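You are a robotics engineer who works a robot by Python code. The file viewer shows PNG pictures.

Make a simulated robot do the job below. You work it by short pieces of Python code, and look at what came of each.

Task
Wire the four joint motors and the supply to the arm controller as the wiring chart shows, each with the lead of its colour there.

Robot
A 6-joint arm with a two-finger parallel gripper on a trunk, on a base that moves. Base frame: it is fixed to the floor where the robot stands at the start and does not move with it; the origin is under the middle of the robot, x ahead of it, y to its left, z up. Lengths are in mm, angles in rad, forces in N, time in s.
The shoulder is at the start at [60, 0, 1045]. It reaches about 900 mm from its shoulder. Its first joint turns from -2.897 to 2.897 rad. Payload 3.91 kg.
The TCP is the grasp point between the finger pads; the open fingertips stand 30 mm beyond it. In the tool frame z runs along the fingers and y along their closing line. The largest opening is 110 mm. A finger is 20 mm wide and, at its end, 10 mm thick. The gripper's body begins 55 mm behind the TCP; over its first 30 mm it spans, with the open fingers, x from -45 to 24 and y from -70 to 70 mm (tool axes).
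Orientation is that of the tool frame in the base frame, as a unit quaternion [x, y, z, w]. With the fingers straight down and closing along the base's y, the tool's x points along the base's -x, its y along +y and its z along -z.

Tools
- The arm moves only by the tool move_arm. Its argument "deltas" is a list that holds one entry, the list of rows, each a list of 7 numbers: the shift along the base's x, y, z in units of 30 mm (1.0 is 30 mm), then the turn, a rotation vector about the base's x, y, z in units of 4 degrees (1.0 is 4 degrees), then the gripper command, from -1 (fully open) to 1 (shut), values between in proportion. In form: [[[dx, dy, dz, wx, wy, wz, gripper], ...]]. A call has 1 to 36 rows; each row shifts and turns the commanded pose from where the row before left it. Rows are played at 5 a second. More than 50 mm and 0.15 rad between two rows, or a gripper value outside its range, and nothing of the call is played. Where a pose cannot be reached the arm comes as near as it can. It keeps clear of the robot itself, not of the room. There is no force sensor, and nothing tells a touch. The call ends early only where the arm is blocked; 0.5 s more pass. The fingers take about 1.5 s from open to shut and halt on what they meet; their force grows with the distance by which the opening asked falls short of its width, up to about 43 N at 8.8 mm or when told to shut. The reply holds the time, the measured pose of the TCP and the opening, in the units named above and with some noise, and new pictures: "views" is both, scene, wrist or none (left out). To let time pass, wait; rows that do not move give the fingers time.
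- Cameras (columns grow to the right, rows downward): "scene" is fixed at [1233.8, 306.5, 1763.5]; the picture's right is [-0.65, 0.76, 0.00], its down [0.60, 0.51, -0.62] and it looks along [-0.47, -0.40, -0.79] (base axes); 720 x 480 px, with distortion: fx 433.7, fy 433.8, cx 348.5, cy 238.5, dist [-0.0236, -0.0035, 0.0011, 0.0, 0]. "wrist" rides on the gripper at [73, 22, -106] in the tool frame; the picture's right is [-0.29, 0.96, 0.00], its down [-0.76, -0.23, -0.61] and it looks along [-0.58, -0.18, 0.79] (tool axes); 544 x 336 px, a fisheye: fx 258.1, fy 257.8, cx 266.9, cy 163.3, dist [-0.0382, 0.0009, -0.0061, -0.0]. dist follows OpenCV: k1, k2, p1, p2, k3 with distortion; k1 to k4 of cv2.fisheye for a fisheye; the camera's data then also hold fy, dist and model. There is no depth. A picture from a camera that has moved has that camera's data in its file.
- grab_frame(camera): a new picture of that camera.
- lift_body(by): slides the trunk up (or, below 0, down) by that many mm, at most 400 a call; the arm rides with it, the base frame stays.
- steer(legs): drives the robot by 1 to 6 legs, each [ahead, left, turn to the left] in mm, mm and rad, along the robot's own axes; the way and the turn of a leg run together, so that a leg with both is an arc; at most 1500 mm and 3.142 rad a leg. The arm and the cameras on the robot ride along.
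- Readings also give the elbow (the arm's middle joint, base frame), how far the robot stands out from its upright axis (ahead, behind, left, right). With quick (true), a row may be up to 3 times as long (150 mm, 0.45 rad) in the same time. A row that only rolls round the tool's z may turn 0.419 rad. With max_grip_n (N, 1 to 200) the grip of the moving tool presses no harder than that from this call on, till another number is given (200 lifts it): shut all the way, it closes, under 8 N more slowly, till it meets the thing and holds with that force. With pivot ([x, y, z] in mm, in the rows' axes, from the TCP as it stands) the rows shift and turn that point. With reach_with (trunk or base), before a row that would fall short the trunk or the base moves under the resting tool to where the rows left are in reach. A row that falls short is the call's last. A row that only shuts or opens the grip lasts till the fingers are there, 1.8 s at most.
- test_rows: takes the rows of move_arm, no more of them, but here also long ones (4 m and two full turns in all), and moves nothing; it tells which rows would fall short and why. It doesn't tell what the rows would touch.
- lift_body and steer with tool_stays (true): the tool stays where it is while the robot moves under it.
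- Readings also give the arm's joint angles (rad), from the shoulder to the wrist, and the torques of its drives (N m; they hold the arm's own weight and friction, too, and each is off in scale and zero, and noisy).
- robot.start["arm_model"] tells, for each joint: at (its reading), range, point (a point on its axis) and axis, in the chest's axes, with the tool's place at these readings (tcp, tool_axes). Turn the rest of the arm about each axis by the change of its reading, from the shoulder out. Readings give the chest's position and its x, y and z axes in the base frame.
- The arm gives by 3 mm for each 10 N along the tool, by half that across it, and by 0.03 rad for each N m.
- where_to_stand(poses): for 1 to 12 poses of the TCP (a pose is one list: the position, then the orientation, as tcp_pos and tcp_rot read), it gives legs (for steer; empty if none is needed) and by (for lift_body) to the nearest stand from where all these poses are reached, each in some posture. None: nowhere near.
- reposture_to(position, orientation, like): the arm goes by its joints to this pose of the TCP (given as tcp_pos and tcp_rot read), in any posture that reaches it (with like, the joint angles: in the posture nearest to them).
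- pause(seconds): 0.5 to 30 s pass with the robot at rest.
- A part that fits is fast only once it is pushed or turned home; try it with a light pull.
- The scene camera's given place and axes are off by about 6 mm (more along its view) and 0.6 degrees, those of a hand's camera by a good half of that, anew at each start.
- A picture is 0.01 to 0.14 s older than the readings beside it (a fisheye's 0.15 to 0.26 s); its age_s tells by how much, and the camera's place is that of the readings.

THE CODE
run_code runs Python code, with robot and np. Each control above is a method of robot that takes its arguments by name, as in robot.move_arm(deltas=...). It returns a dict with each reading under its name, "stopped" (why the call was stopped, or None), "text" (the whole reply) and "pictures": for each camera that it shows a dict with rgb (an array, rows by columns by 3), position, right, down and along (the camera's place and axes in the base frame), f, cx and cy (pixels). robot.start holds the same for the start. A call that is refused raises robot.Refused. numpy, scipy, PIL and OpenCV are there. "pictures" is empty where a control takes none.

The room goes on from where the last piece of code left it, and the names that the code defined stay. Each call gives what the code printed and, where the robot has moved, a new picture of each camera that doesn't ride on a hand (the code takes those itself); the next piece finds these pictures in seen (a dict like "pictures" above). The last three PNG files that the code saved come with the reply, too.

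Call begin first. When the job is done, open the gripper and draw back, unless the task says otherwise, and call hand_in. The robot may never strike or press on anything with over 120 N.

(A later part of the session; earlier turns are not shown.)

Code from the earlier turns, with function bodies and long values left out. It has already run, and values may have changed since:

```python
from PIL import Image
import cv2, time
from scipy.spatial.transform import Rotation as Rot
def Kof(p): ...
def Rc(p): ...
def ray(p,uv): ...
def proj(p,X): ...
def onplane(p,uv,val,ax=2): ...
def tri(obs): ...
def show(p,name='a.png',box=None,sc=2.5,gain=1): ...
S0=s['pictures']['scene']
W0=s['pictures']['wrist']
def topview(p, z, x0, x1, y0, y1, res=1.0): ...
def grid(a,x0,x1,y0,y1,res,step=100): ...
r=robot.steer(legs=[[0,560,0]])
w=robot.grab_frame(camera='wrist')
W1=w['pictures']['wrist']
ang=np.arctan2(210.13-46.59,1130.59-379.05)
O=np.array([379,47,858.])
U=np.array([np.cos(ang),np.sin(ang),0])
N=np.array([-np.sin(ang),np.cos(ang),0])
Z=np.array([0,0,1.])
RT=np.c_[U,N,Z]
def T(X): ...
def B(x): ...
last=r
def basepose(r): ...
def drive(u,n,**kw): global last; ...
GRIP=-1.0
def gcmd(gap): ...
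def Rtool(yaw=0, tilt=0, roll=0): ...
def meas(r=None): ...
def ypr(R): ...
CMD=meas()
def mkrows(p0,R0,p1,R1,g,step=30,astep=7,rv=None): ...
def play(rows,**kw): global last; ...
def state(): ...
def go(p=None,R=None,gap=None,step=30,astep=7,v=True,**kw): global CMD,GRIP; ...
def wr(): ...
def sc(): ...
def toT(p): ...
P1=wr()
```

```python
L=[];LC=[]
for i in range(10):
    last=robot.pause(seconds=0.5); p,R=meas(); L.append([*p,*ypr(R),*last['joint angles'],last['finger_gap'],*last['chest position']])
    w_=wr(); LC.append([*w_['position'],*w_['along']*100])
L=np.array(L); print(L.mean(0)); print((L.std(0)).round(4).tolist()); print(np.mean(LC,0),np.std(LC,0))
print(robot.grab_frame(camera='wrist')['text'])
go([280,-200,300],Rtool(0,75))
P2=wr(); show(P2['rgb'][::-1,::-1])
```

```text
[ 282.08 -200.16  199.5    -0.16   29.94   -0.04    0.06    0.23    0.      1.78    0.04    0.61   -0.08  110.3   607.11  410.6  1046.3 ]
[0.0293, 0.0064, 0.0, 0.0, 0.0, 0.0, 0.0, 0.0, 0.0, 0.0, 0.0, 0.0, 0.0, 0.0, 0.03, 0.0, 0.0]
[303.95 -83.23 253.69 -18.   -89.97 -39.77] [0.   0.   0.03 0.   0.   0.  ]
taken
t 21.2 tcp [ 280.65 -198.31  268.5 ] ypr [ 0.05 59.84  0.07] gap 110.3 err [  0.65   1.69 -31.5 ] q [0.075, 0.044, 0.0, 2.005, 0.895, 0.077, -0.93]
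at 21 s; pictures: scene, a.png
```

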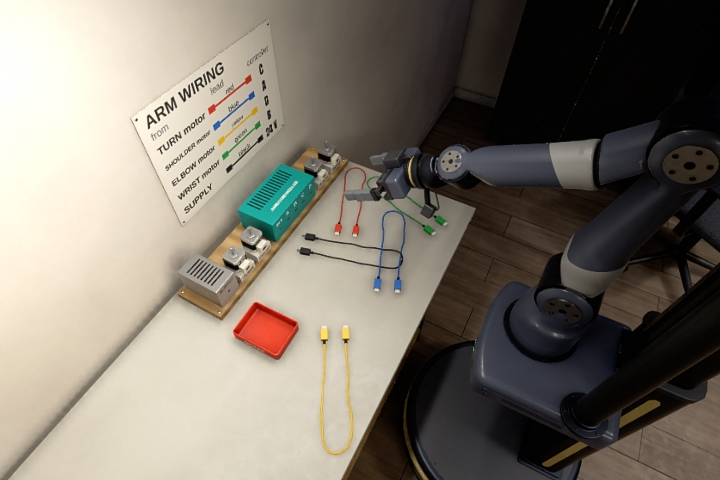

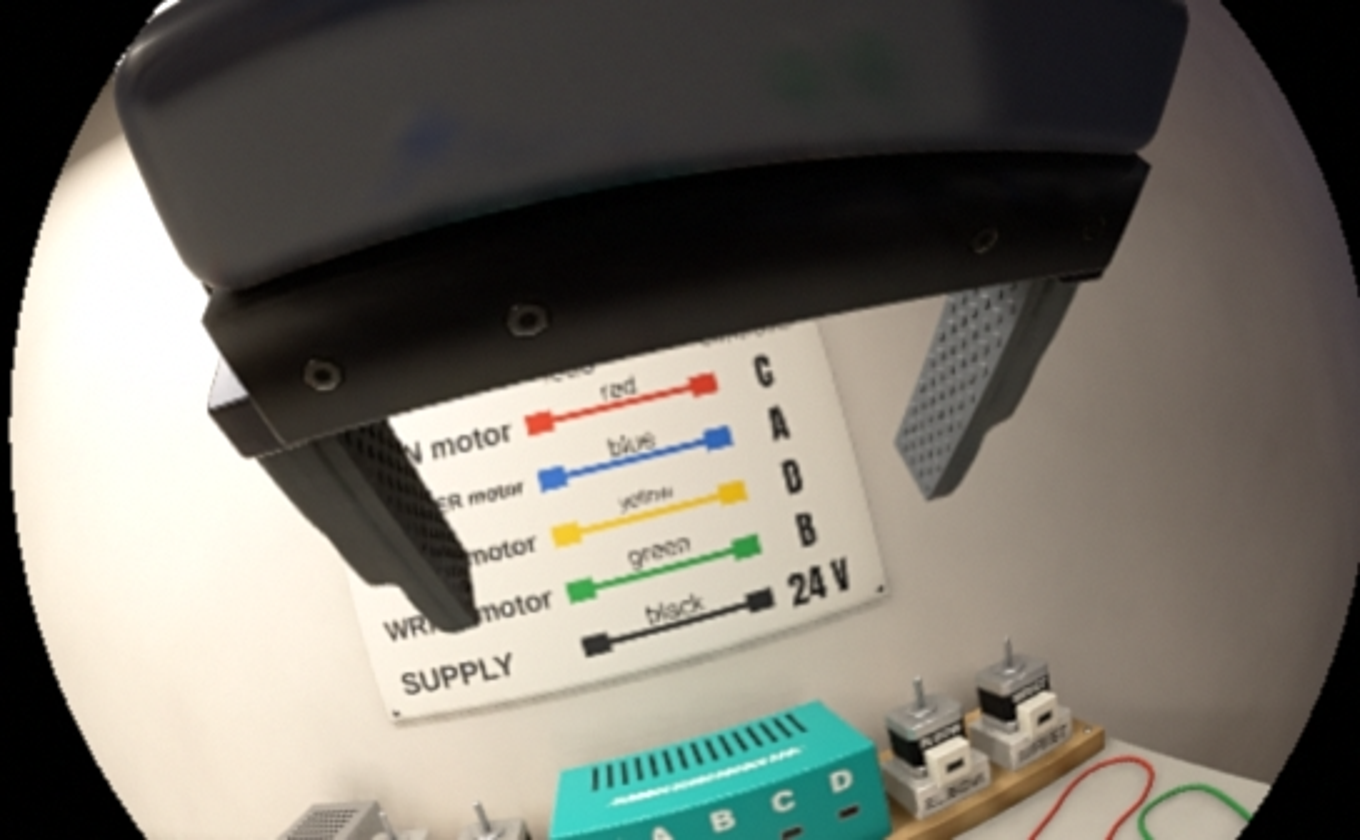

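```python
print(last['text']); print(last.keys())
CMD=meas()
go([280,-290,130],Rtool(0,25))
print(last['text'])
for i in range(3):
    go([280,-290,135],v=True); go([280,-290,130])
P3=wr(); show(P3['rgb'][::-1,::-1])
```

```text
time: 21.2
tcp_pos: [695.4, -87.1, 1126.5]
tcp_rot: [0.543, 0.675, -0.313, 0.388]
finger_gap: 110.3
joint angles: [0.075, 0.044, 0.0, 2.005, 0.895, 0.077, -0.93]
joint torques: [-0.35, -6.29, 0.28, -7.34, -0.01, -0.52, 0.04]
elbow: [616.6, 365.2, 1410.2]
out of reach, approached as far as the arm can: row 5 (row 5: the arm can't take that pose from this posture; short by 4.0 mm and 0.035 rad)
joints allow a turn about the tool's z of: [4.189, -2.269]
trunk travel left (down, up): [-485.0, 105.0]
robot x, y, heading: [603.8, 411.3, -1.348]
stands out: [538.0, 296.0, 296.0, 296.0]
chest position: [607.1, 410.8, 1046.3]
chest axes: [[0.2178, -0.976, -0.0002], [0.976, 0.2178, -0.0004], [0.0004, -0.0001, 1.0]]
dict_keys(['stopped', 'text', 'time', 'tcp_pos', 'tcp_rot', 'finger_gap', 'joint angles', 'joint torques', 'elbow', 'out of reach, approached as far as the arm can', "joints allow a turn about the tool's z of", 'trunk travel left (down, up)', 'robot x, y, heading', 'stands out', 'chest position', 'chest axes', 'pictures'])
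t 23.6 tcp [ 280.16 -294.61  126.9 ] ypr [-0.19 25.2   0.29] gap 110.3 err [ 0.16 -4.61 -3.1 ] q [0.049, 0.585, 0.0, 1.504, 0.023, 0.611, -0.056]
time: 23.6
tcp_pos: [715.4, -181.3, 984.9]
tcp_rot: [0.613, 0.759, -0.139, 0.168]
finger_gap: 110.3
joint angles: [0.049, 0.585, 0.0, 1.504, 0.023, 0.611, -0.056]
joint torques: [-0.21, -15.83, 0.31, -6.12, 0.1, -0.41, -0.03]
elbow: [649.5, 178.0, 1364.4]
joints allow a turn about the tool's z of: [2.967, -2.967]
trunk travel left (down, up): [-485.0, 105.0]
robot x, y, heading: [603.8, 411.3, -1.348]
stands out: [623.0, 296.0, 296.0, 296.0]
chest position: [607.2, 410.2, 1046.3]
chest axes: [[0.2179, -0.976, -0.0008], [0.976, 0.2179, -0.0004], [0.0006, -0.0007, 1.0]]
t 24.0 tcp [ 279.75 -293.7   132.5 ] ypr [-0.19 25.2   0.29] gap 110.3 err [-0.25 -3.7  -2.5 ] q [0.049, 0.576, 0.0, 1.501, 0.023, 0.625, -0.056]
t 24.5 tcp [ 279.37 -292.59  129.3 ] ypr [-0.28 25.02  0.25] gap 110.3 err [-0.63 -2.59 -0.7 ] q [0.049, 0.583, 0.0, 1.504, 0.023, 0.614, -0.056]
t 25.2 tcp [ 279.14 -294.59  132.7 ] ypr [-0.19 25.2   0.29] gap 110.3 err [-0.86 -4.59 -2.3 ] q [0.049, 0.576, 0.0, 1.501, 0.023, 0.625, -0.056]
t 25.7 tcp [ 279.99 -293.04  128.4 ] ypr [-0.28 25.02  0.25] gap 110.3 err [-0.01 -3.04 -1.6 ] q [0.047, 0.581, 0.0, 1.508, 0.021, 0.613, -0.054]
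t 26.2 tcp [ 279.74 -290.93  133.3 ] ypr [-0.19 25.2   0.29] gap 110.3 err [-0.26 -0.93 -1.7 ] q [0.049, 0.574, 0.0, 1.504, 0.021, 0.623, -0.054]
t 26.8 tcp [ 279.26 -290.32  128.2 ] ypr [-0.28 25.02  0.25] gap 110.3 err [-0.74 -0.32 -1.8 ] q [0.047, 0.581, 0.0, 1.508, 0.023, 0.613, -0.054]
at 27 s; pictures: scene, a.png
```

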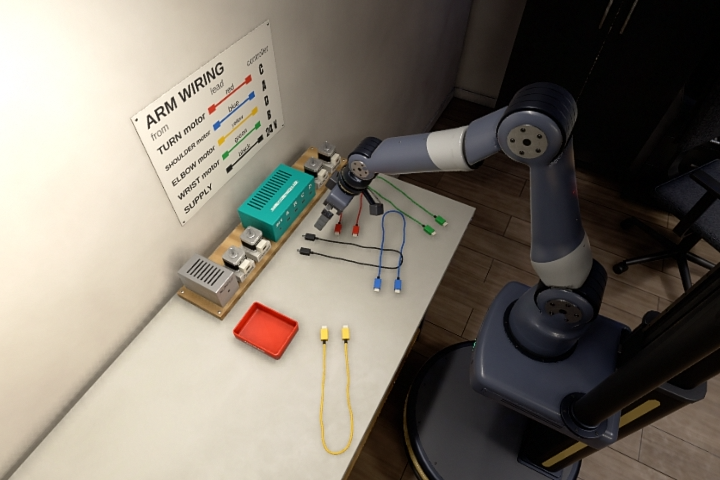

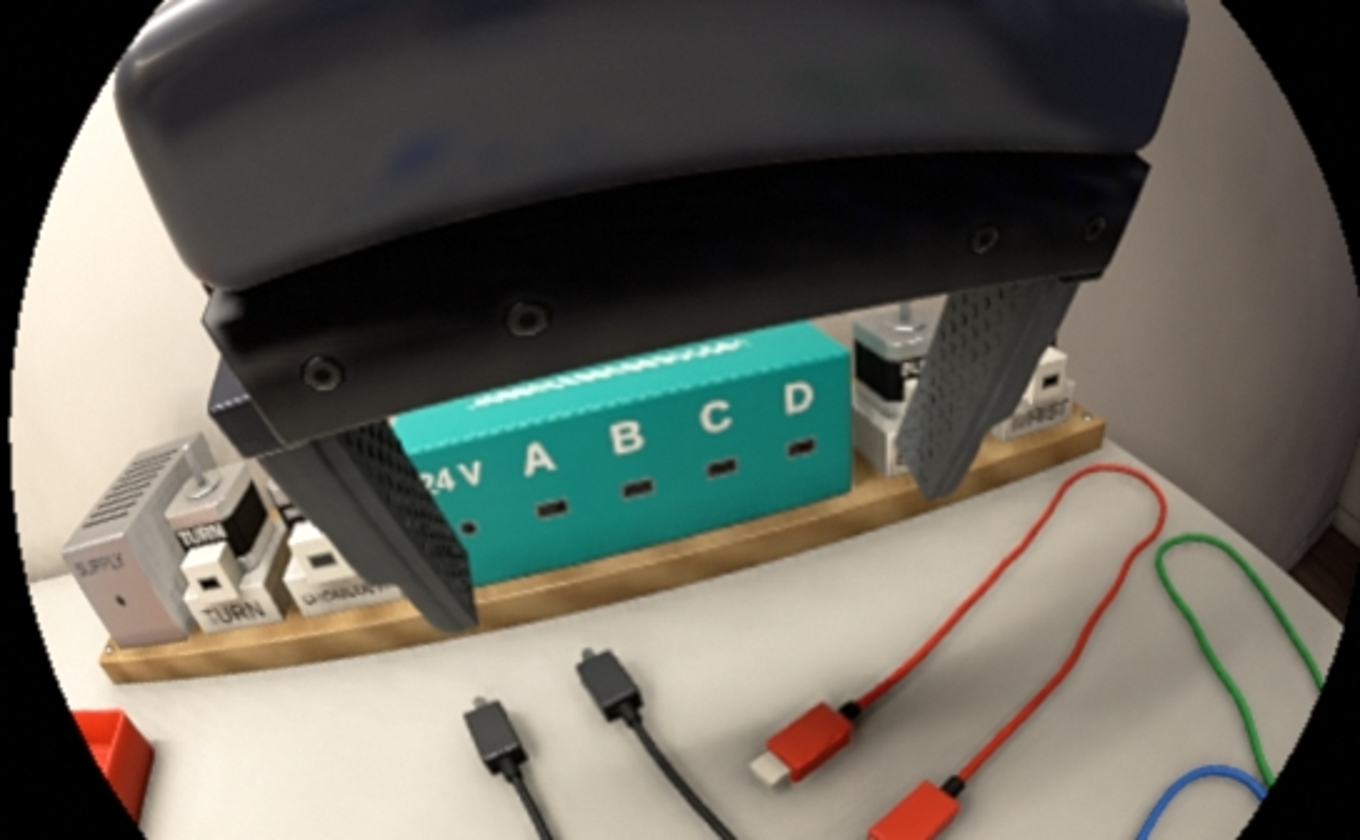

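```python
_play=play
def play(rows,**kw):
    global last
    for i in range(0,len(rows),36):
        last=robot.move_arm(deltas=[[[float(x) for x in r] for r in rows[i:i+36]]],**kw)
        for k in last:
            if k not in ('stopped','text','time','tcp_pos','tcp_rot','finger_gap','joint angles','joint torques','elbow',"joints allow a turn about the tool's z of",'trunk travel left (down, up)','robot x, y, heading','stands out','chest position','chest axes','pictures'):
                print('NOTE',k,last[k])
        if last['stopped']: print('STOPPED',last['stopped']); return False
        if any(k.startswith('out of reach') for k in last): return False
    return True
def wr(n=1,wait=True):
    global last
    if wait: last=robot.pause(seconds=0.5)
    ps=[robot.grab_frame(camera='wrist')['pictures']['wrist'] for i in range(n)]
    q=toT(ps[-1]); q['rgb']=np.mean([p['rgb'] for p in ps],0).round().astype(np.uint8)
    q['tcp']=meas(); q['cmd']=(CMD[0].copy(),CMD[1].copy()); q['q']=last['joint angles']; q['gap']=last['finger_gap']
    return q
def shift(a,b,box):
    x0,y0,x1,y1=box
    A=cv2.cvtColor(a['rgb'],cv2.COLOR_RGB2GRAY).astype(np.float32)[y0:y1,x0:x1]; Bb=cv2.cvtColor(b['rgb'],cv2.COLOR_RGB2GRAY).astype(np.float32)[y0:y1,x0:x1]
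    M=np.eye(2,3,dtype=np.float32); _,M=cv2.findTransformECC(A,Bb,M,cv2.MOTION_TRANSLATION,(3,100,1e-6),None,1); return M[:,2]
ref=wr()
for d in [(0,0,5),(0,0,5),(0,0,-5),(0,0,-5),(5,0,0),(-5,0,0),(0,5,0),(0,-5,0),(0,0,30),(30,0,0),(0,0,0),(0,0,0)]:
    go(np.array([280,-290,130])+d,v=False); go([280,-290,130],v=False); w_=wr()
    print(d,shift(ref,w_,(215,125,350,180)),w_['tcp'][0],w_['q'])
a=robot.grab_frame(camera='wrist')['pictures']['wrist']['rgb'].astype(float); b_=robot.grab_frame(camera='wrist')['pictures']['wrist']['rgb'].astype(float); print((a-b_).std())
```

```text
(0, 0, 5) [0.3  0.16] [ 280.33 -291.98  128.1 ] [0.049, 0.581, 0.0, 1.51, 0.023, 0.611, -0.056]
(0, 0, 5) [ 0.15 -0.12] [ 279.21 -292.87  128.4 ] [0.049, 0.581, 0.0, 1.508, 0.023, 0.613, -0.056]
(0, 0, -5) [-0.11 -0.09] [ 279.65 -293.68  128.5 ] [0.047, 0.583, 0.0, 1.508, 0.023, 0.613, -0.054]
(0, 0, -5) [ 0.19 -0.03] [ 278.59 -292.42  128.8 ] [0.049, 0.581, 0.0, 1.508, 0.023, 0.611, -0.056]
(5, 0, 0) [ 0.25 -0.14] [ 279.41 -292.91  129.7 ] [0.049, 0.583, 0.0, 1.508, 0.023, 0.613, -0.056]
(-5, 0, 0) [ 0.44 -0.03] [ 279.19 -292.96  128.6 ] [0.049, 0.579, 0.0, 1.51, 0.023, 0.611, -0.056]
(0, 5, 0) [ 0.49 -0.27] [ 279.86 -291.78  128.7 ] [0.049, 0.579, 0.0, 1.51, 0.023, 0.613, -0.056]
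(0, -5, 0) [ 0.17 -0.49] [ 280.13 -292.86  129.9 ] [0.049, 0.581, 0.0, 1.508, 0.023, 0.613, -0.056]
(0, 0, 30) [ 0.51 -0.31] [ 279.24 -289.9   129.5 ] [0.049, 0.579, 0.0, 1.511, 0.023, 0.613, -0.056]
(30, 0, 0) [ 0.59 -0.34] [ 279.01 -291.9   128.1 ] [0.049, 0.581, 0.0, 1.508, 0.023, 0.613, -0.058]
(0, 0, 0) [ 0.58 -0.35] [ 279.01 -291.9   128.1 ] [0.049, 0.581, 0.0, 1.508, 0.023, 0.613, -0.058]
(0, 0, 0) [ 0.56 -0.35] [ 279.01 -291.9   128.1 ] [0.049, 0.581, 0.0, 1.508, 0.023, 0.613, -0.058]
7.5798052750886376
at 46 s; pictures: scene
```

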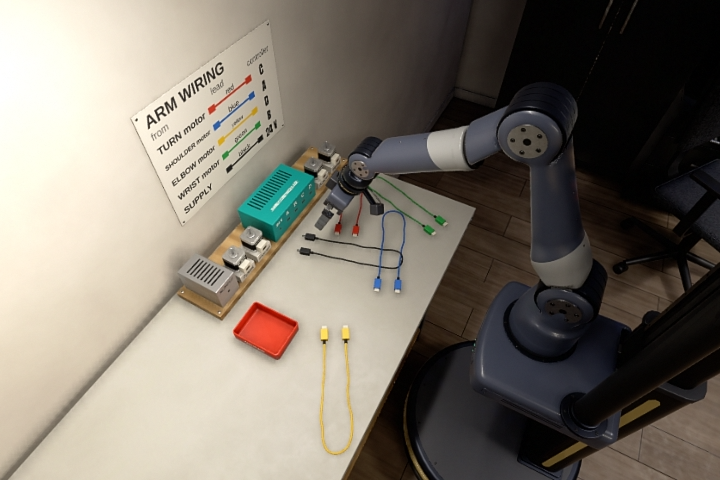

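```python
def rect(p,org,ex,ey,w,h,res):
    # view of the plane org + a*ex + b*ey, a in [-w/2,w/2] to the right, b up
    a=np.arange(-w/2,w/2,res)+res/2; b=np.arange(h/2,-h/2,-res)-res/2
    A,Bb=np.meshgrid(a,b); P=np.array(org,float)+A.reshape(-1,1)*np.array(ex,float)+Bb.reshape(-1,1)*np.array(ey,float)
    uv=proj(p,P).astype(np.float32).reshape(A.shape+(2,))
    return cv2.remap(p['rgb'],uv[...,0],uv[...,1],cv2.INTER_CUBIC)
def face(p,u,n=-415,z=45,w=200,h=100,res=0.2): return rect(p,[u,n,z],[-1,0,0],[0,0,1],w,h,res)
def save(a,name): Image.fromarray(a).save(name)
CAL=[]
go([290,-365,70],Rtool(0,40)); CAL.append(wr(4)); show(CAL[-1]['rgb'][::-1,::-1])
save(face(CAL[-1],280,w=240),'b.png')
```

```text
t 47.2 tcp [ 288.79 -367.82   67.4 ] ypr [-0.36 40.27  0.05] gap 110.3 err [-1.21 -2.82 -2.6 ] q [0.026, 0.801, 0.0, 1.459, 0.066, 0.178, -0.077]
at 48 s; pictures: scene, a.png, b.png
```

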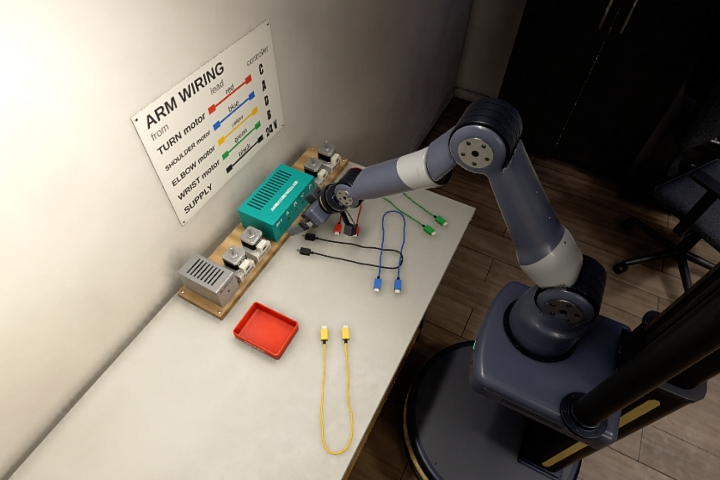

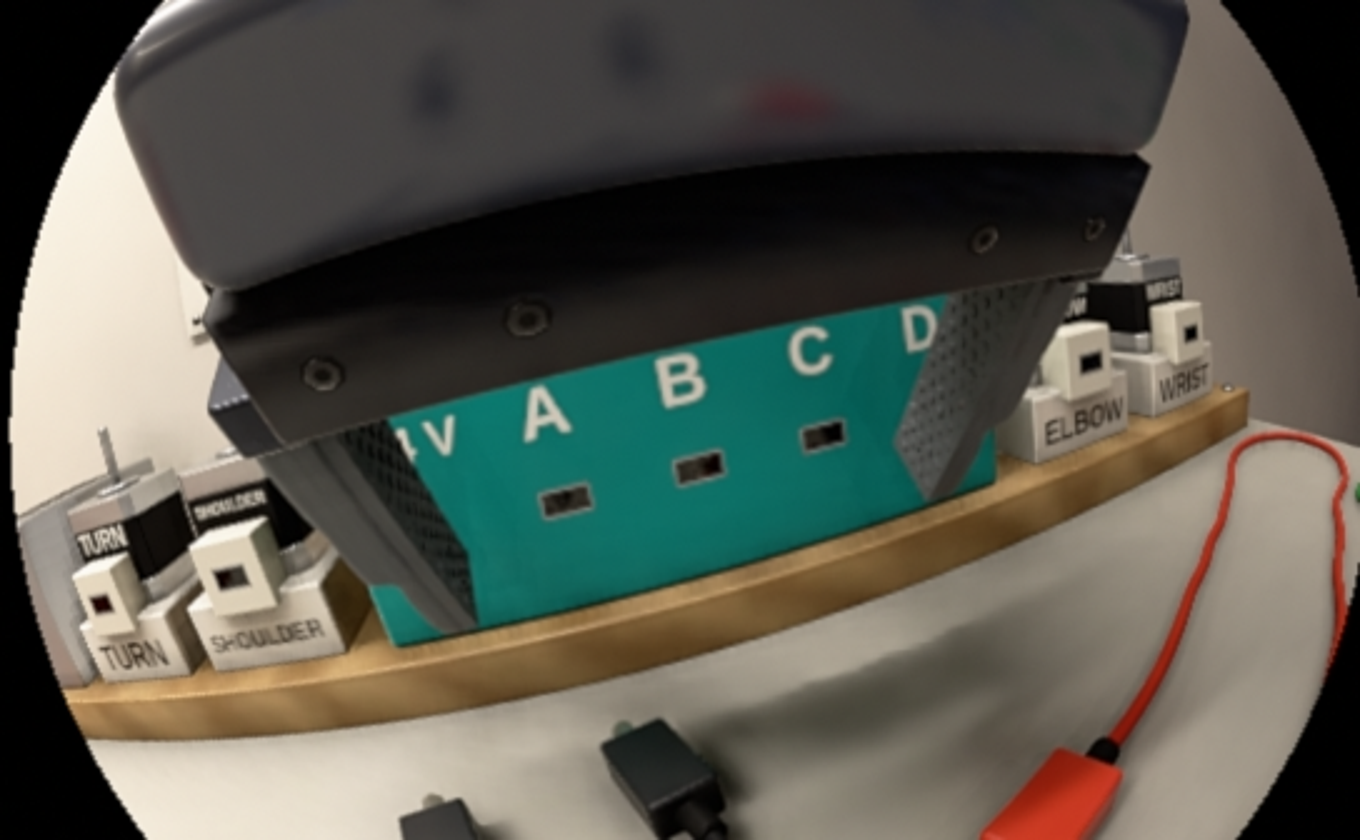

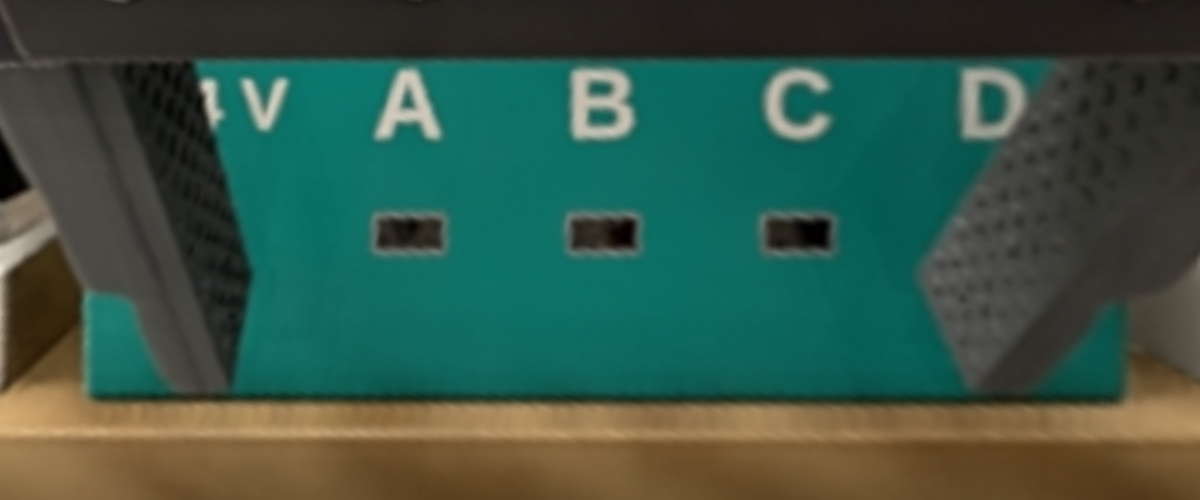

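```python
def dr(x,y): return (543-(x/2.5-0.3),335-(y/2.5-0.3))  # pixel of the turned, enlarged display
print(tri([(CAL[0],dr(700,467)),(toT(robot.start['pictures']['scene']),(296,209.5)),(P3,dr(638,488)),(P1,(718/2.5-.3,298/2.5-.3))]))
poses=[([290,-340,90],0,30,0),([240,-340,90],20,25,0),([200,-340,95],-20,25,0),([110,-340,90],0,25,0),([60,-330,100],15,20,0),([90,-380,130],0,0,0),
([170,-370,140],-30,5,0),([250,-380,130],0,0,0),([300,-370,140],40,5,0),([330,-360,130],0,10,20),([300,-360,130],0,10,-20),([350,-340,90],-25,25,0),([420,-340,90],0,25,0),([480,-330,100],20,20,0),([530,-330,100],0,20,0),([450,-375,130],0,0,0),([400,-300,170],-20,20,0),([280,-260,200],0,20,0)]
for p,y,t,ro in poses:
    if not go(p,Rtool(y,t,ro),v=False): print('short',p); break
    CAL.append(wr(3))
state()
def sheet(ims,cols,name,sc=1):
    h,w=ims[0].shape[:2]; rows=-(-len(ims)//cols); a=np.zeros((rows*h,cols*w,3),np.uint8)
    for i,m in enumerate(ims): a[i//cols*h:(i//cols+1)*h,i%cols*w:(i%cols+1)*w]=m
    show(a,name,sc=sc)
sheet([c['rgb'][::-1,::-1][100:] for c in CAL[1:]],3,'a.png')
```

```text
(array([ 279.17, -412.01,   47.86]), [[-0.9, -1.7], [0.2, 0.9], [-0.0, 1.9], [-0.0, 1.0]])
t 81.4 tcp [ 278.38 -263.31  198.5 ] ypr [-0.33 20.06  0.05] gap 110.3 err [-1.62 -3.31 -1.5 ] q [0.056, 0.45, 0.0, 1.447, 0.021, 0.895, -0.058]
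at 81 s; pictures: scene, a.png
```

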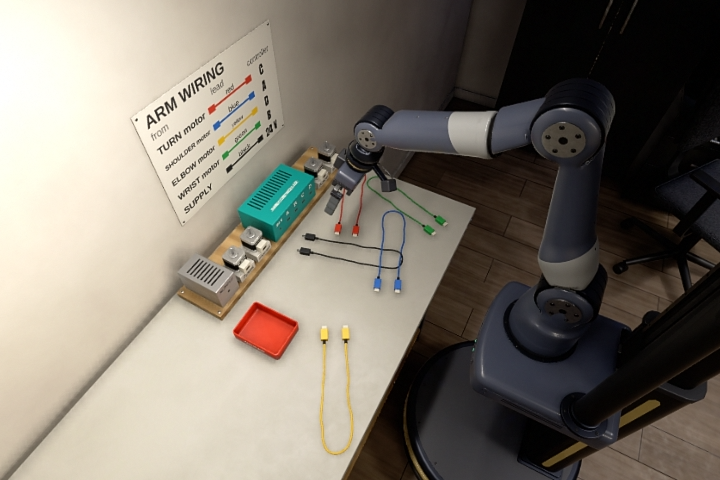

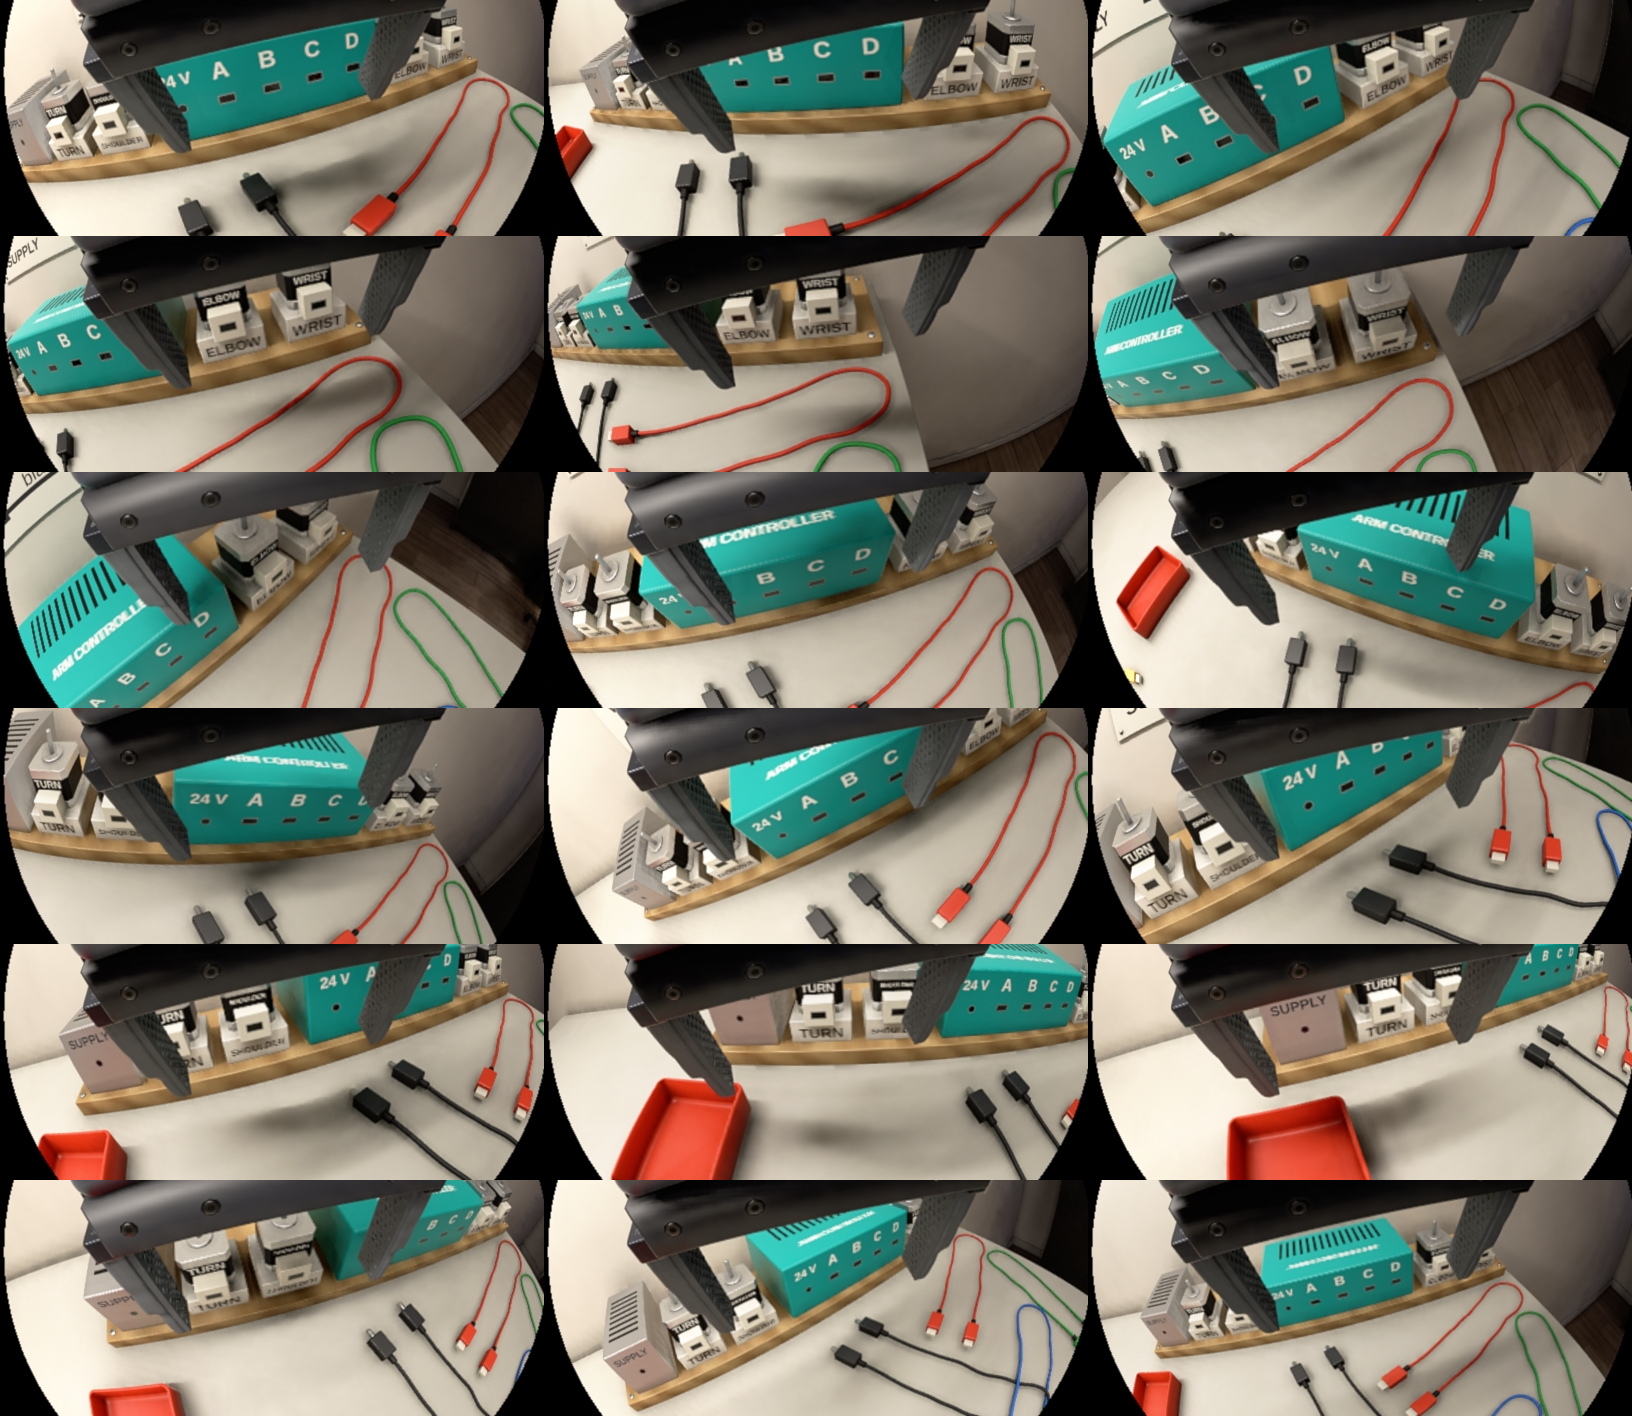

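```python
MASK=np.zeros((336,544),np.uint8)
for poly in ([(430,338),(467,398),(415,545),(282,560),(345,425),(375,405),(395,360)],[(883,213),(915,208),(960,253),(990,255),(1100,385),(975,423),(890,290)],[(215,675),(260,563),(975,423),(1115,383),(1150,430),(1160,540),(1245,740),(1245,840),(170,840)]):
    cv2.fillPoly(MASK,[(np.array(poly)/2.5).round().astype(np.int32)],255)
yy,xx=np.mgrid[:336,:544]; MASK[np.hypot(xx-266.9,yy-163.3)>250]=255; MASK[:3]=255
SOCK=dict(WRIST=[54,-410,48],ELBOW=[126,-410,48],D=[205,-412,48],C=[242,-412,48],B=[279,-412,48],A=[316,-412,48],V=[353,-412,48],SHOULDER=[418,-410,48],TURN=[490,-410,48],SUPPLY=[565,-412,48])
def vis(p,X,w=11,h=8,mask=None):
    mask=MASK if mask is None else mask
    pts=np.array([[X[0]+a,X[1],X[2]+b] for a in (-w,0,w) for b in (-h,0,h)]); uv=proj(p,pts).round().astype(int)
    if (uv<0).any() or (uv[:,0]>543).any() or (uv[:,1]>335).any(): return False
    d=p['position']-X
    if d[1]/np.linalg.norm(d)<0.42 or np.linalg.norm(d)>330: return False
    return not mask[uv[:,1],uv[:,0]].any()
ims=[]
for c in CAL:
    for k,X in SOCK.items():
        a=face(c,X[0],X[1],X[2],40,28,0.35)
        ims.append(a if vis(c,np.array(X)) else a*0)
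sheet(ims,10,'a.png')
```

```text
at 81 s; pictures: a.png
```

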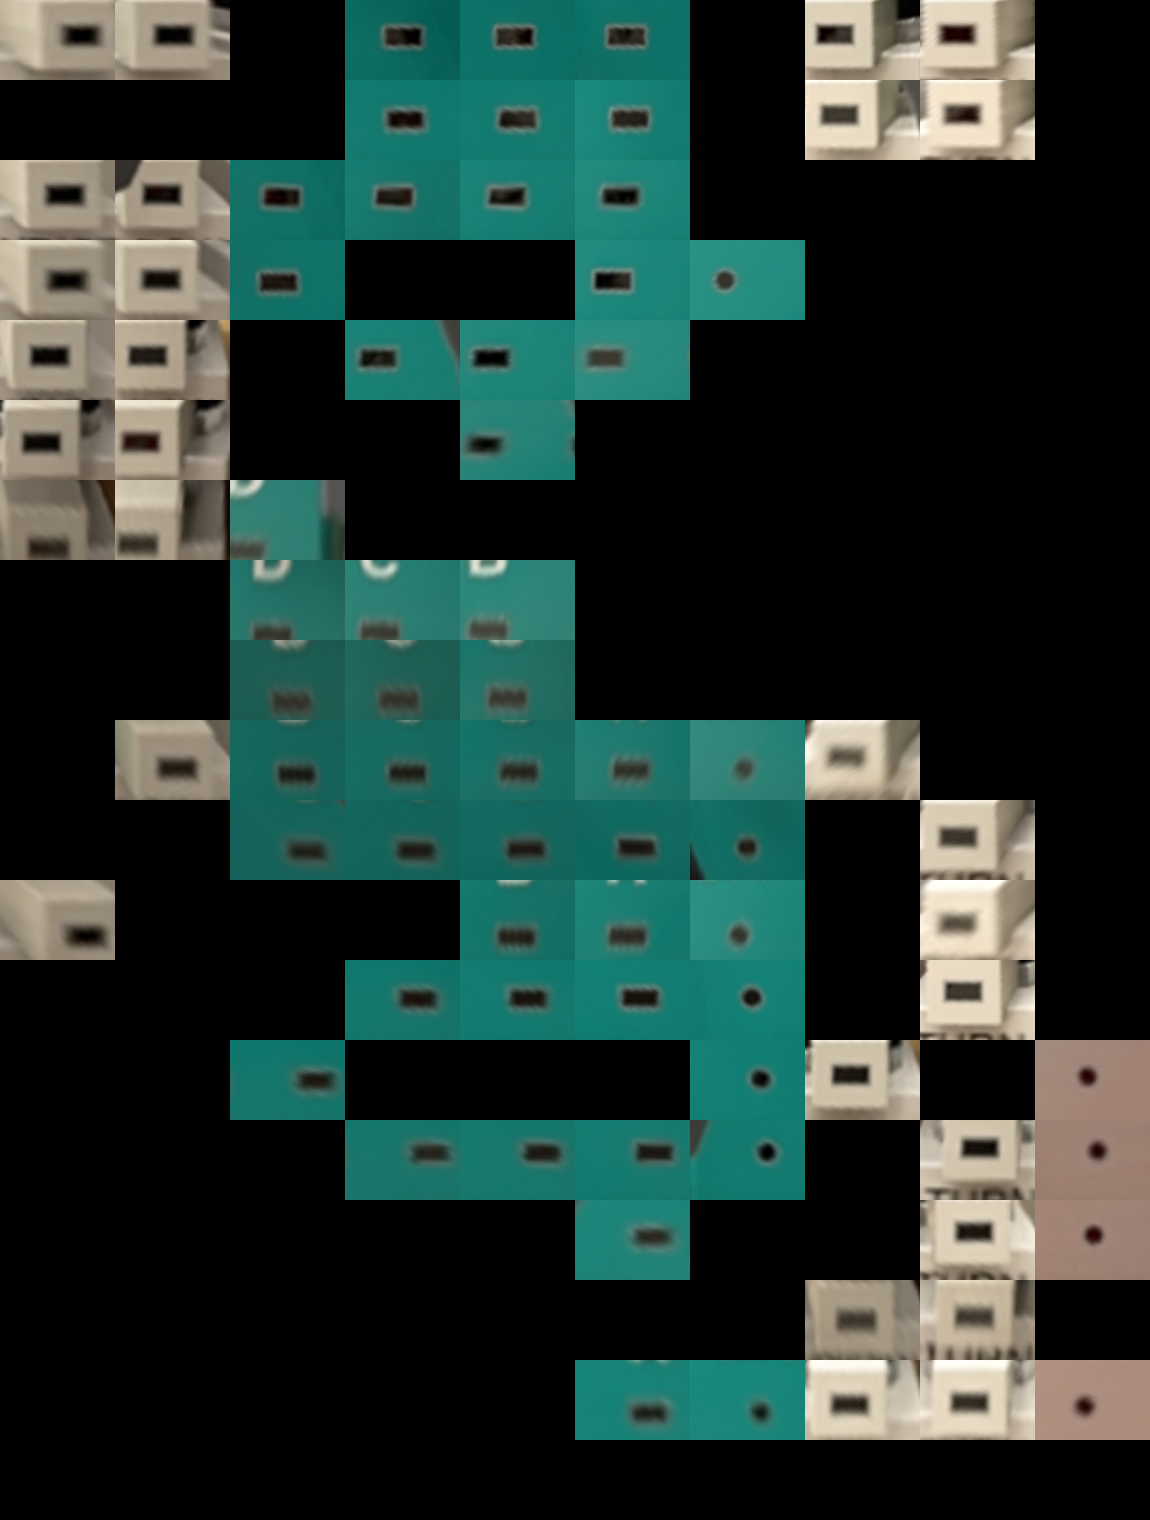

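```python
from scipy.optimize import least_squares
from scipy import ndimage as ndi
print(np.array([ (c['position']-c['tcp'][0])@c['tcp'][1] for c in CAL])[:6])
HEp=np.mean([ (c['position']-c['tcp'][0])@c['tcp'][1] for c in CAL],0)
HER=Rot.from_matrix([c['tcp'][1].T@Rc(c) for c in CAL]).mean().as_matrix(); print(HEp,HER)
HE0=(HEp.copy(),HER.copy())
def setcam(c,pose=None,he=None):
    p,R=pose or c['tcp']; hp,hR=he or (HEp,HER)
    q=dict(c); q['position']=p+R@hp; M=R@hR; q['right'],q['down'],q['along']=M.T; q['pose']=(p,R); return q
def findsock(c,k,X,rng=8,res=0.2):
    rnd=k in('V','SUPPLY'); tw,th=(12,12) if rnd else (19,12.6)
    a=face(c,X[0],X[1],X[2],tw+2*rng,th+2*rng,res)[...,1].astype(np.float32)
    xs=np.arange(-tw/2,tw/2,res)+res/2; ys=np.arange(-th/2,th/2,res)+res/2; xx,yy=np.meshgrid(xs,ys)
    t=(np.hypot(xx,yy)>3.1) if rnd else ((abs(xx)>6.6)|(abs(yy)>3.4))
    t=cv2.GaussianBlur(t.astype(np.float32),(0,0),0.6/res)
    m=cv2.matchTemplate(a,t,cv2.TM_CCOEFF_NORMED); j,i=np.unravel_index(m.argmax(),m.shape)
    if min(i,j)==0 or i==m.shape[1]-1 or j==m.shape[0]-1: return None,0
    di=.5*(m[j,i-1]-m[j,i+1])/(m[j,i-1]-2*m[j,i]+m[j,i+1]); dj=.5*(m[j-1,i]-m[j+1,i])/(m[j-1,i]-2*m[j,i]+m[j+1,i])
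    P=np.array([X[0]-((i+di-(m.shape[1]-1)/2)*res),X[1],X[2]-((j+dj-(m.shape[0]-1)/2)*res)])
    return proj(c,P)[0],m.max()
def perturb(pose,d): return pose[0]+d[:3], Rot.from_rotvec(d[3:],degrees=True).as_matrix()@pose[1]
keys=list(SOCK)
def bundle(CAL,OBS,S):
    n=len(CAL)
    def un(x): return perturb(HE0,x[:6]),x[6:36].reshape(10,3),x[36:].reshape(n,6)
    def f(x):
        he,P,D=un(x); r=[x[:3]/3,x[3:6]/.4,(D[:,:3]/0.9).ravel(),(D[:,3:]/0.12).ravel()]
        for i,c in enumerate(CAL):
            o=OBS[i]
            if not o: continue
            q=setcam(c,perturb(c['tcp'],D[i]),he)
            r.append(((proj(q,[P[keys.index(k)] for k in o])-np.array(list(o.values())))/0.2).ravel())
        return np.concatenate(r)
    x0=np.r_[np.zeros(6),np.array([S[k] for k in keys],float).ravel(),np.zeros(6*n)]
    s=least_squares(f,x0,loss='soft_l1',f_scale=2); he,P,D=un(s.x)
    sd=np.sqrt(np.diag(np.linalg.inv(s.jac.T@s.jac)))
    print('he',s.x[:6],'sd',sd[:6],'pix rms',(f(s.x)[6+6*n:]*.2).std(),'pose rms',D.std(0))
    return he,{k:P[i] for i,k in enumerate(keys)},D
D=np.zeros((len(CAL),6))
for it,rng in enumerate((12,3)):
    OBS=[]
    for i,c in enumerate(CAL):
        q=setcam(c,perturb(c['tcp'],D[i])); o={}
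        for k,X in SOCK.items():
            if vis(q,np.array(X)):
                uv,sco=findsock(q,k,X,rng)
                if sco>0.85: o[k]=uv
        OBS.append(o)
    print([len(o) for o in OBS])
    (HEp,HER),SOCK,D=bundle(CAL,OBS,SOCK)
    for k in keys: print(k,SOCK[k])
```

```text
[[  73.75   22.79 -106.82]
 [  74.37   20.9  -106.07]
 [  72.47   21.43 -105.76]
 [  73.47   20.93 -106.12]
 [  72.57   20.28 -106.03]
 [  73.5    20.93 -105.72]]
[  73.41   21.02 -105.32] [[-0.29 -0.76 -0.58]
 [ 0.96 -0.23 -0.18]
 [-0.   -0.61  0.79]]
[6, 6, 6, 5, 5, 2, 1, 3, 3, 7, 6, 5, 5, 4, 6, 2, 2, 5, 0]
he [-5.36  2.05  3.1  -0.13 -0.18  0.11] sd [0.83 0.81 1.05 0.11 0.12 0.1 ] pix rms 0.03784025792088419 pose rms [0.52 0.51 0.54 0.02 0.02 0.02]
WRIST [  63.56 -406.81   53.13]
ELBOW [ 137.47 -407.66   53.16]
D [ 211.41 -408.41   53.27]
C [ 247.35 -408.87   53.24]
B [ 283.33 -409.3    53.23]
A [ 319.27 -409.66   53.28]
V [ 355.23 -410.05   53.43]
SHOULDER [ 425.04 -410.81   53.38]
TURN [ 492.77 -411.5    53.45]
SUPPLY [ 564.5  -412.67   53.34]
[6, 6, 5, 4, 5, 3, 3, 3, 3, 7, 6, 5, 4, 4, 6, 3, 2, 6, 2]
he [-5.41  2.15  3.15 -0.12 -0.2   0.11] sd [0.81 0.81 1.05 0.1  0.12 0.1 ] pix rms 0.042046149407356743 pose rms [0.53 0.57 0.54 0.02 0.02 0.02]
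WRIST [  63.62 -406.83   53.25]
ELBOW [ 137.56 -407.66   53.28]
D [ 211.45 -408.43   53.37]
C [ 247.37 -408.87   53.34]
B [ 283.34 -409.31   53.32]
A [ 319.27 -409.7    53.33]
V [ 355.29 -410.05   53.52]
SHOULDER [ 425.11 -410.89   53.4 ]
TURN [ 492.87 -411.6    53.42]
SUPPLY [ 564.48 -412.53   53.48]
at 81 s; pictures: none, as the robot has not moved
```

```python
P=np.array([SOCK[k] for k in keys]); sl=np.polyfit(P[:,0],P[:,1],1); print(sl,np.degrees(sl[0]))
dA=np.arctan(sl[0]); M=Rot.from_euler('z',-dA).as_matrix()
def conv(pose): return (M@pose[0],M@pose[1])
ang+=dA; U=np.array([np.cos(ang),np.sin(ang),0]); N=np.array([-np.sin(ang),np.cos(ang),0]); RT=np.c_[U,N,Z]
SOCK={k:M@v for k,v in SOCK.items()}; CMD=conv(CMD)
for i,c in enumerate(CAL):
    c['fit']=conv(perturb(c['tcp'],D[i])); c['tcp']=conv(c['tcp']); c['cmd']=conv(c['cmd']); CAL[i]=setcam(c,c['fit'])
    print(i,c['fit'][0]-c['cmd'][0],ypr(c['fit'][1])-ypr(c['cmd'][1]))
print(SOCK)
def toolcam(c,he=None): return setcam(c,(np.zeros(3),np.eye(3)),he)
def overlay(c,sets,box=None,scl=5,gain=1,flip=False):
    box=box or (0,0,544,336); a=c['rgb']
    if gain!=1: a=(255*(a/255.)**(1/gain)).astype(np.uint8)
    a=np.ascontiguousarray(cv2.resize(a[box[1]:box[3],box[0]:box[2]],None,fx=scl,fy=scl,interpolation=cv2.INTER_CUBIC))
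    for cam,segs,col in sets:
        for s_ in segs:
            uv=(proj(cam,s_)-box[:2]+0.5)*scl-0.5
            cv2.polylines(a,[(uv*16).round().astype(np.int32)],False,col,1,cv2.LINE_AA,4)
    return np.ascontiguousarray(a[::-1,::-1]) if flip else a
def fing(g): return [np.array([[10,s*g/2,-20],[10,s*g/2,30],[-10,s*g/2,30],[-10,s*g/2,-20]]) for s in (1,-1)]+[np.array([[10,s*g/2,30],[10,s*(g/2+10),30]]) for s in (1,-1)]
c=CAL[-1]
save(overlay(c,[(toolcam(c),fing(110.3),(0,255,0)),(toolcam(c,HE0),fing(110.3),(255,0,0))],(110,60,450,240),4,1.4),'a.png')
```

```text
[  -0.01 -406.09] -0.6465780290548412
0 [-0.16 -2.54 -2.31] [-0.25  0.26 -0.09]
1 [-0.36 -1.64 -1.67] [-0.2   0.13  0.22]
2 [-1.   -1.86 -1.5 ] [-0.01  0.18  0.01]
3 [ 0.15 -2.46 -2.26] [-0.18  0.24  0.23]
4 [-0.31 -1.91 -1.71] [-0.21  0.14 -0.16]
5 [-0.32 -2.05 -1.94] [-0.02  0.   -0.18]
6 [-0.43 -1.92 -0.96] [-0.25  0.33  0.06]
7 [-0.67 -2.4  -2.93] [-0.16  0.01  0.11]
8 [-0.19 -1.64 -1.69] [-0.33  0.22  0.13]
9 [-0.52 -2.24 -0.85] [-0.47 -0.1  -0.1 ]
10 [ 0.54 -2.6  -1.62] [-0.27  0.18  0.23]
11 [-0.93 -2.4  -0.87] [-0.4  -0.21  0.07]
12 [-0.7  -2.54 -1.63] [-0.18  0.19  0.28]
13 [-0.79 -2.28 -0.96] [-0.3   0.01  0.24]
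14 [-1.29 -2.71 -2.49] [-0.28  0.02  0.2 ]
15 [-1.03 -2.84 -2.15] [-0.32  0.21  0.18]
16 [-0.45 -2.03 -1.31] [-0.17 -0.28  0.36]
17 [-0.51 -2.59 -2.06] [-0.16  0.13  0.07]
18 [-1.26 -3.5  -1.23] [-0.32  0.08  0.03]
{'WRIST': array([  68.21, -406.09,   53.25]), 'ELBOW': array([ 142.15, -406.08,   53.28]), 'D': array([ 216.04, -406.02,   53.37]), 'C': array([ 251.96, -406.06,   53.34]), 'B': array([ 287.94, -406.09,   53.32]), 'A': array([ 323.87, -406.07,   53.33]), 'V': array([ 359.89, -406.01,   53.52]), 'SHOULDER': array([ 429.72, -406.06,   53.4 ]), 'TURN': array([ 497.49, -406.01,   53.42]), 'SUPPLY': array([ 569.1 , -406.13,   53.48])}
at 81 s; pictures: a.png
```

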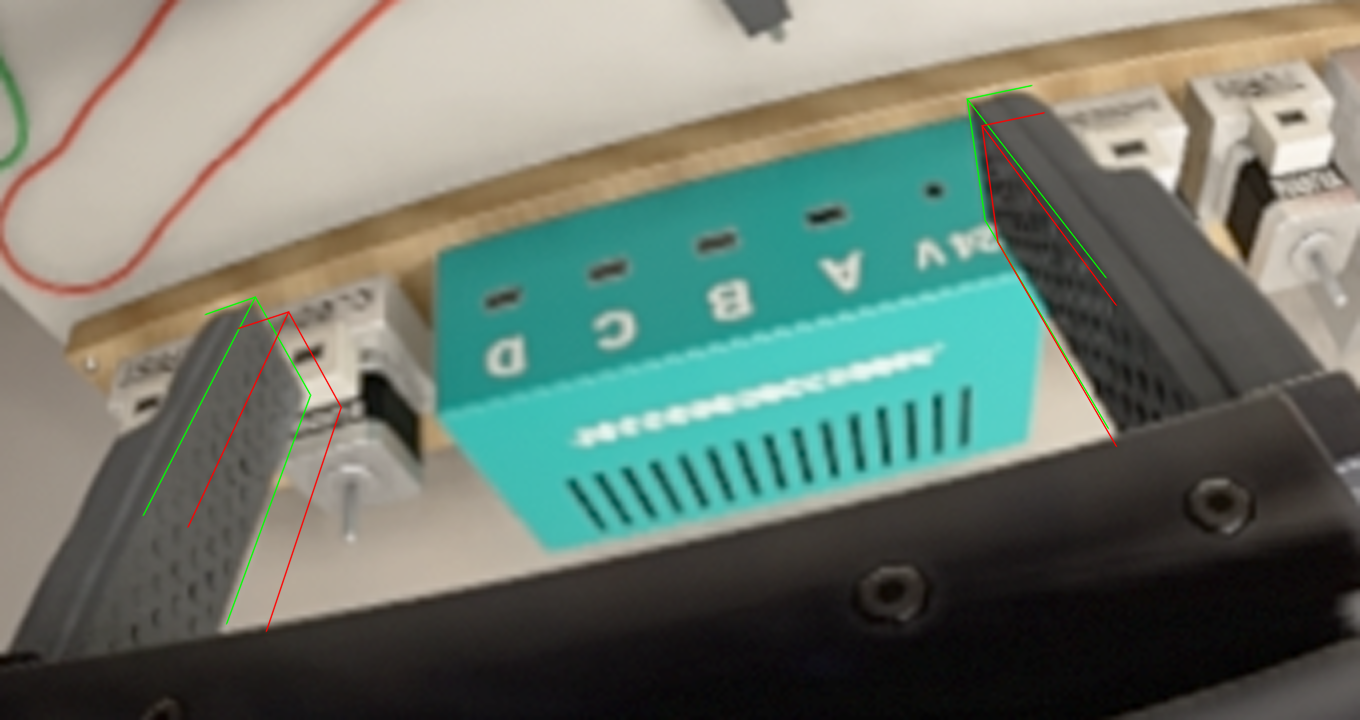

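```python
CMD=(CMD[0]+[-0.5,-2.3,-1.7],Rtool(*(ypr(CMD[1])+[-0.25,0.1,0.1])))
_wr=wr
def wr(n=3,wait=True):
    c=_wr(n,wait); return setcam(c,(CMD[0]*0.6+c['tcp'][0]*0.4,c['tcp'][1]))
def top(p,u,n,z=0,w=100,h=100,res=0.2): return rect(p,[u,n,z],[-1,0,0],[0,-1,0],w,h,res)
def topgrid(p,z=5,u0=-50,u1=800,n0=-480,n1=30,res=0.6):
    a=top(p,(u0+u1)/2,(n0+n1)/2,z,u1-u0,n1-n0,res).copy()
    for u in range(0,u1,50):
        if u<=u0: continue
        x=min(int((u1-u)/res),a.shape[1]-1); a[:,x]=a[:,x]*0.75; cv2.putText(a,str(u),(x+2,12),0,0.4,(255,0,255),1)
    for n in range(-450,n1,50):
        if n<=n0: continue
        y=min(int((n-n0)/res),a.shape[0]-1); a[y]=a[y]*0.75; cv2.putText(a,str(n),(2,y-2),0,0.4,(255,0,255),1)
    return a
save(topgrid(toT(S0)),'a.png')
V=[]
for p,y,t in [([315,-340,62],0,0),([290,-340,62],-70,15),([330,-320,62],70,15),([255,-270,60],110,0),([245,-280,60],20,20),([240,-275,60],-40,20)]:
    go([p[0],p[1],100],Rtool(y,t),v=False); go(p); V.append(wr(5)); go([p[0],p[1],100],v=False)
sheet([c['rgb'][::-1,::-1][100:] for c in V],2,'b.png',1.4)
```

```text
t 83.7 tcp [ 314.87 -340.77   61.2 ] ypr [ 0.14 -0.07 -0.09] gap 110.3 err [-0.13 -0.77 -0.8 ] q [-0.01, 0.983, 0.0, 0.946, 0.003, 1.213, 0.023]
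t 88.4 tcp [ 290.   -337.08   64.  ] ypr [-69.96  15.29  -1.28] gap 108.6 err [0.   2.92 2.  ] q [-0.056, 0.927, 0.0, 1.077, -0.288, 1.058, 1.426]
t 95.0 tcp [ 330.16 -320.03   62.2 ] ypr [70.02 14.99  0.17] gap 110.1 err [ 0.16 -0.03  0.2 ] q [0.047, 0.89, 0.0, 1.147, 0.286, 1.035, -1.389]
t 98.8 tcp [ 255.79 -271.13   59.7 ] ypr [109.69   0.11   0.03] gap 110.1 err [ 0.79 -1.13 -0.3 ] q [0.098, 0.817, 0.0, 1.271, 0.005, 1.052, -1.998]
t 104.1 tcp [ 246.39 -279.61   58.9 ] ypr [19.8  20.   -0.13] gap 110.1 err [ 1.39  0.39 -1.1 ] q [0.18, 0.726, 0.0, 1.489, 0.288, 0.639, -0.717]
t 108.4 tcp [ 238.43 -275.62   59.3 ] ypr [-39.85  19.97   0.27] gap 110.1 err [-1.57 -0.62 -0.7 ] q [0.045, 0.73, 0.0, 1.484, -0.347, 0.682, 0.911]
at 110 s; pictures: scene, a.png, b.png
```

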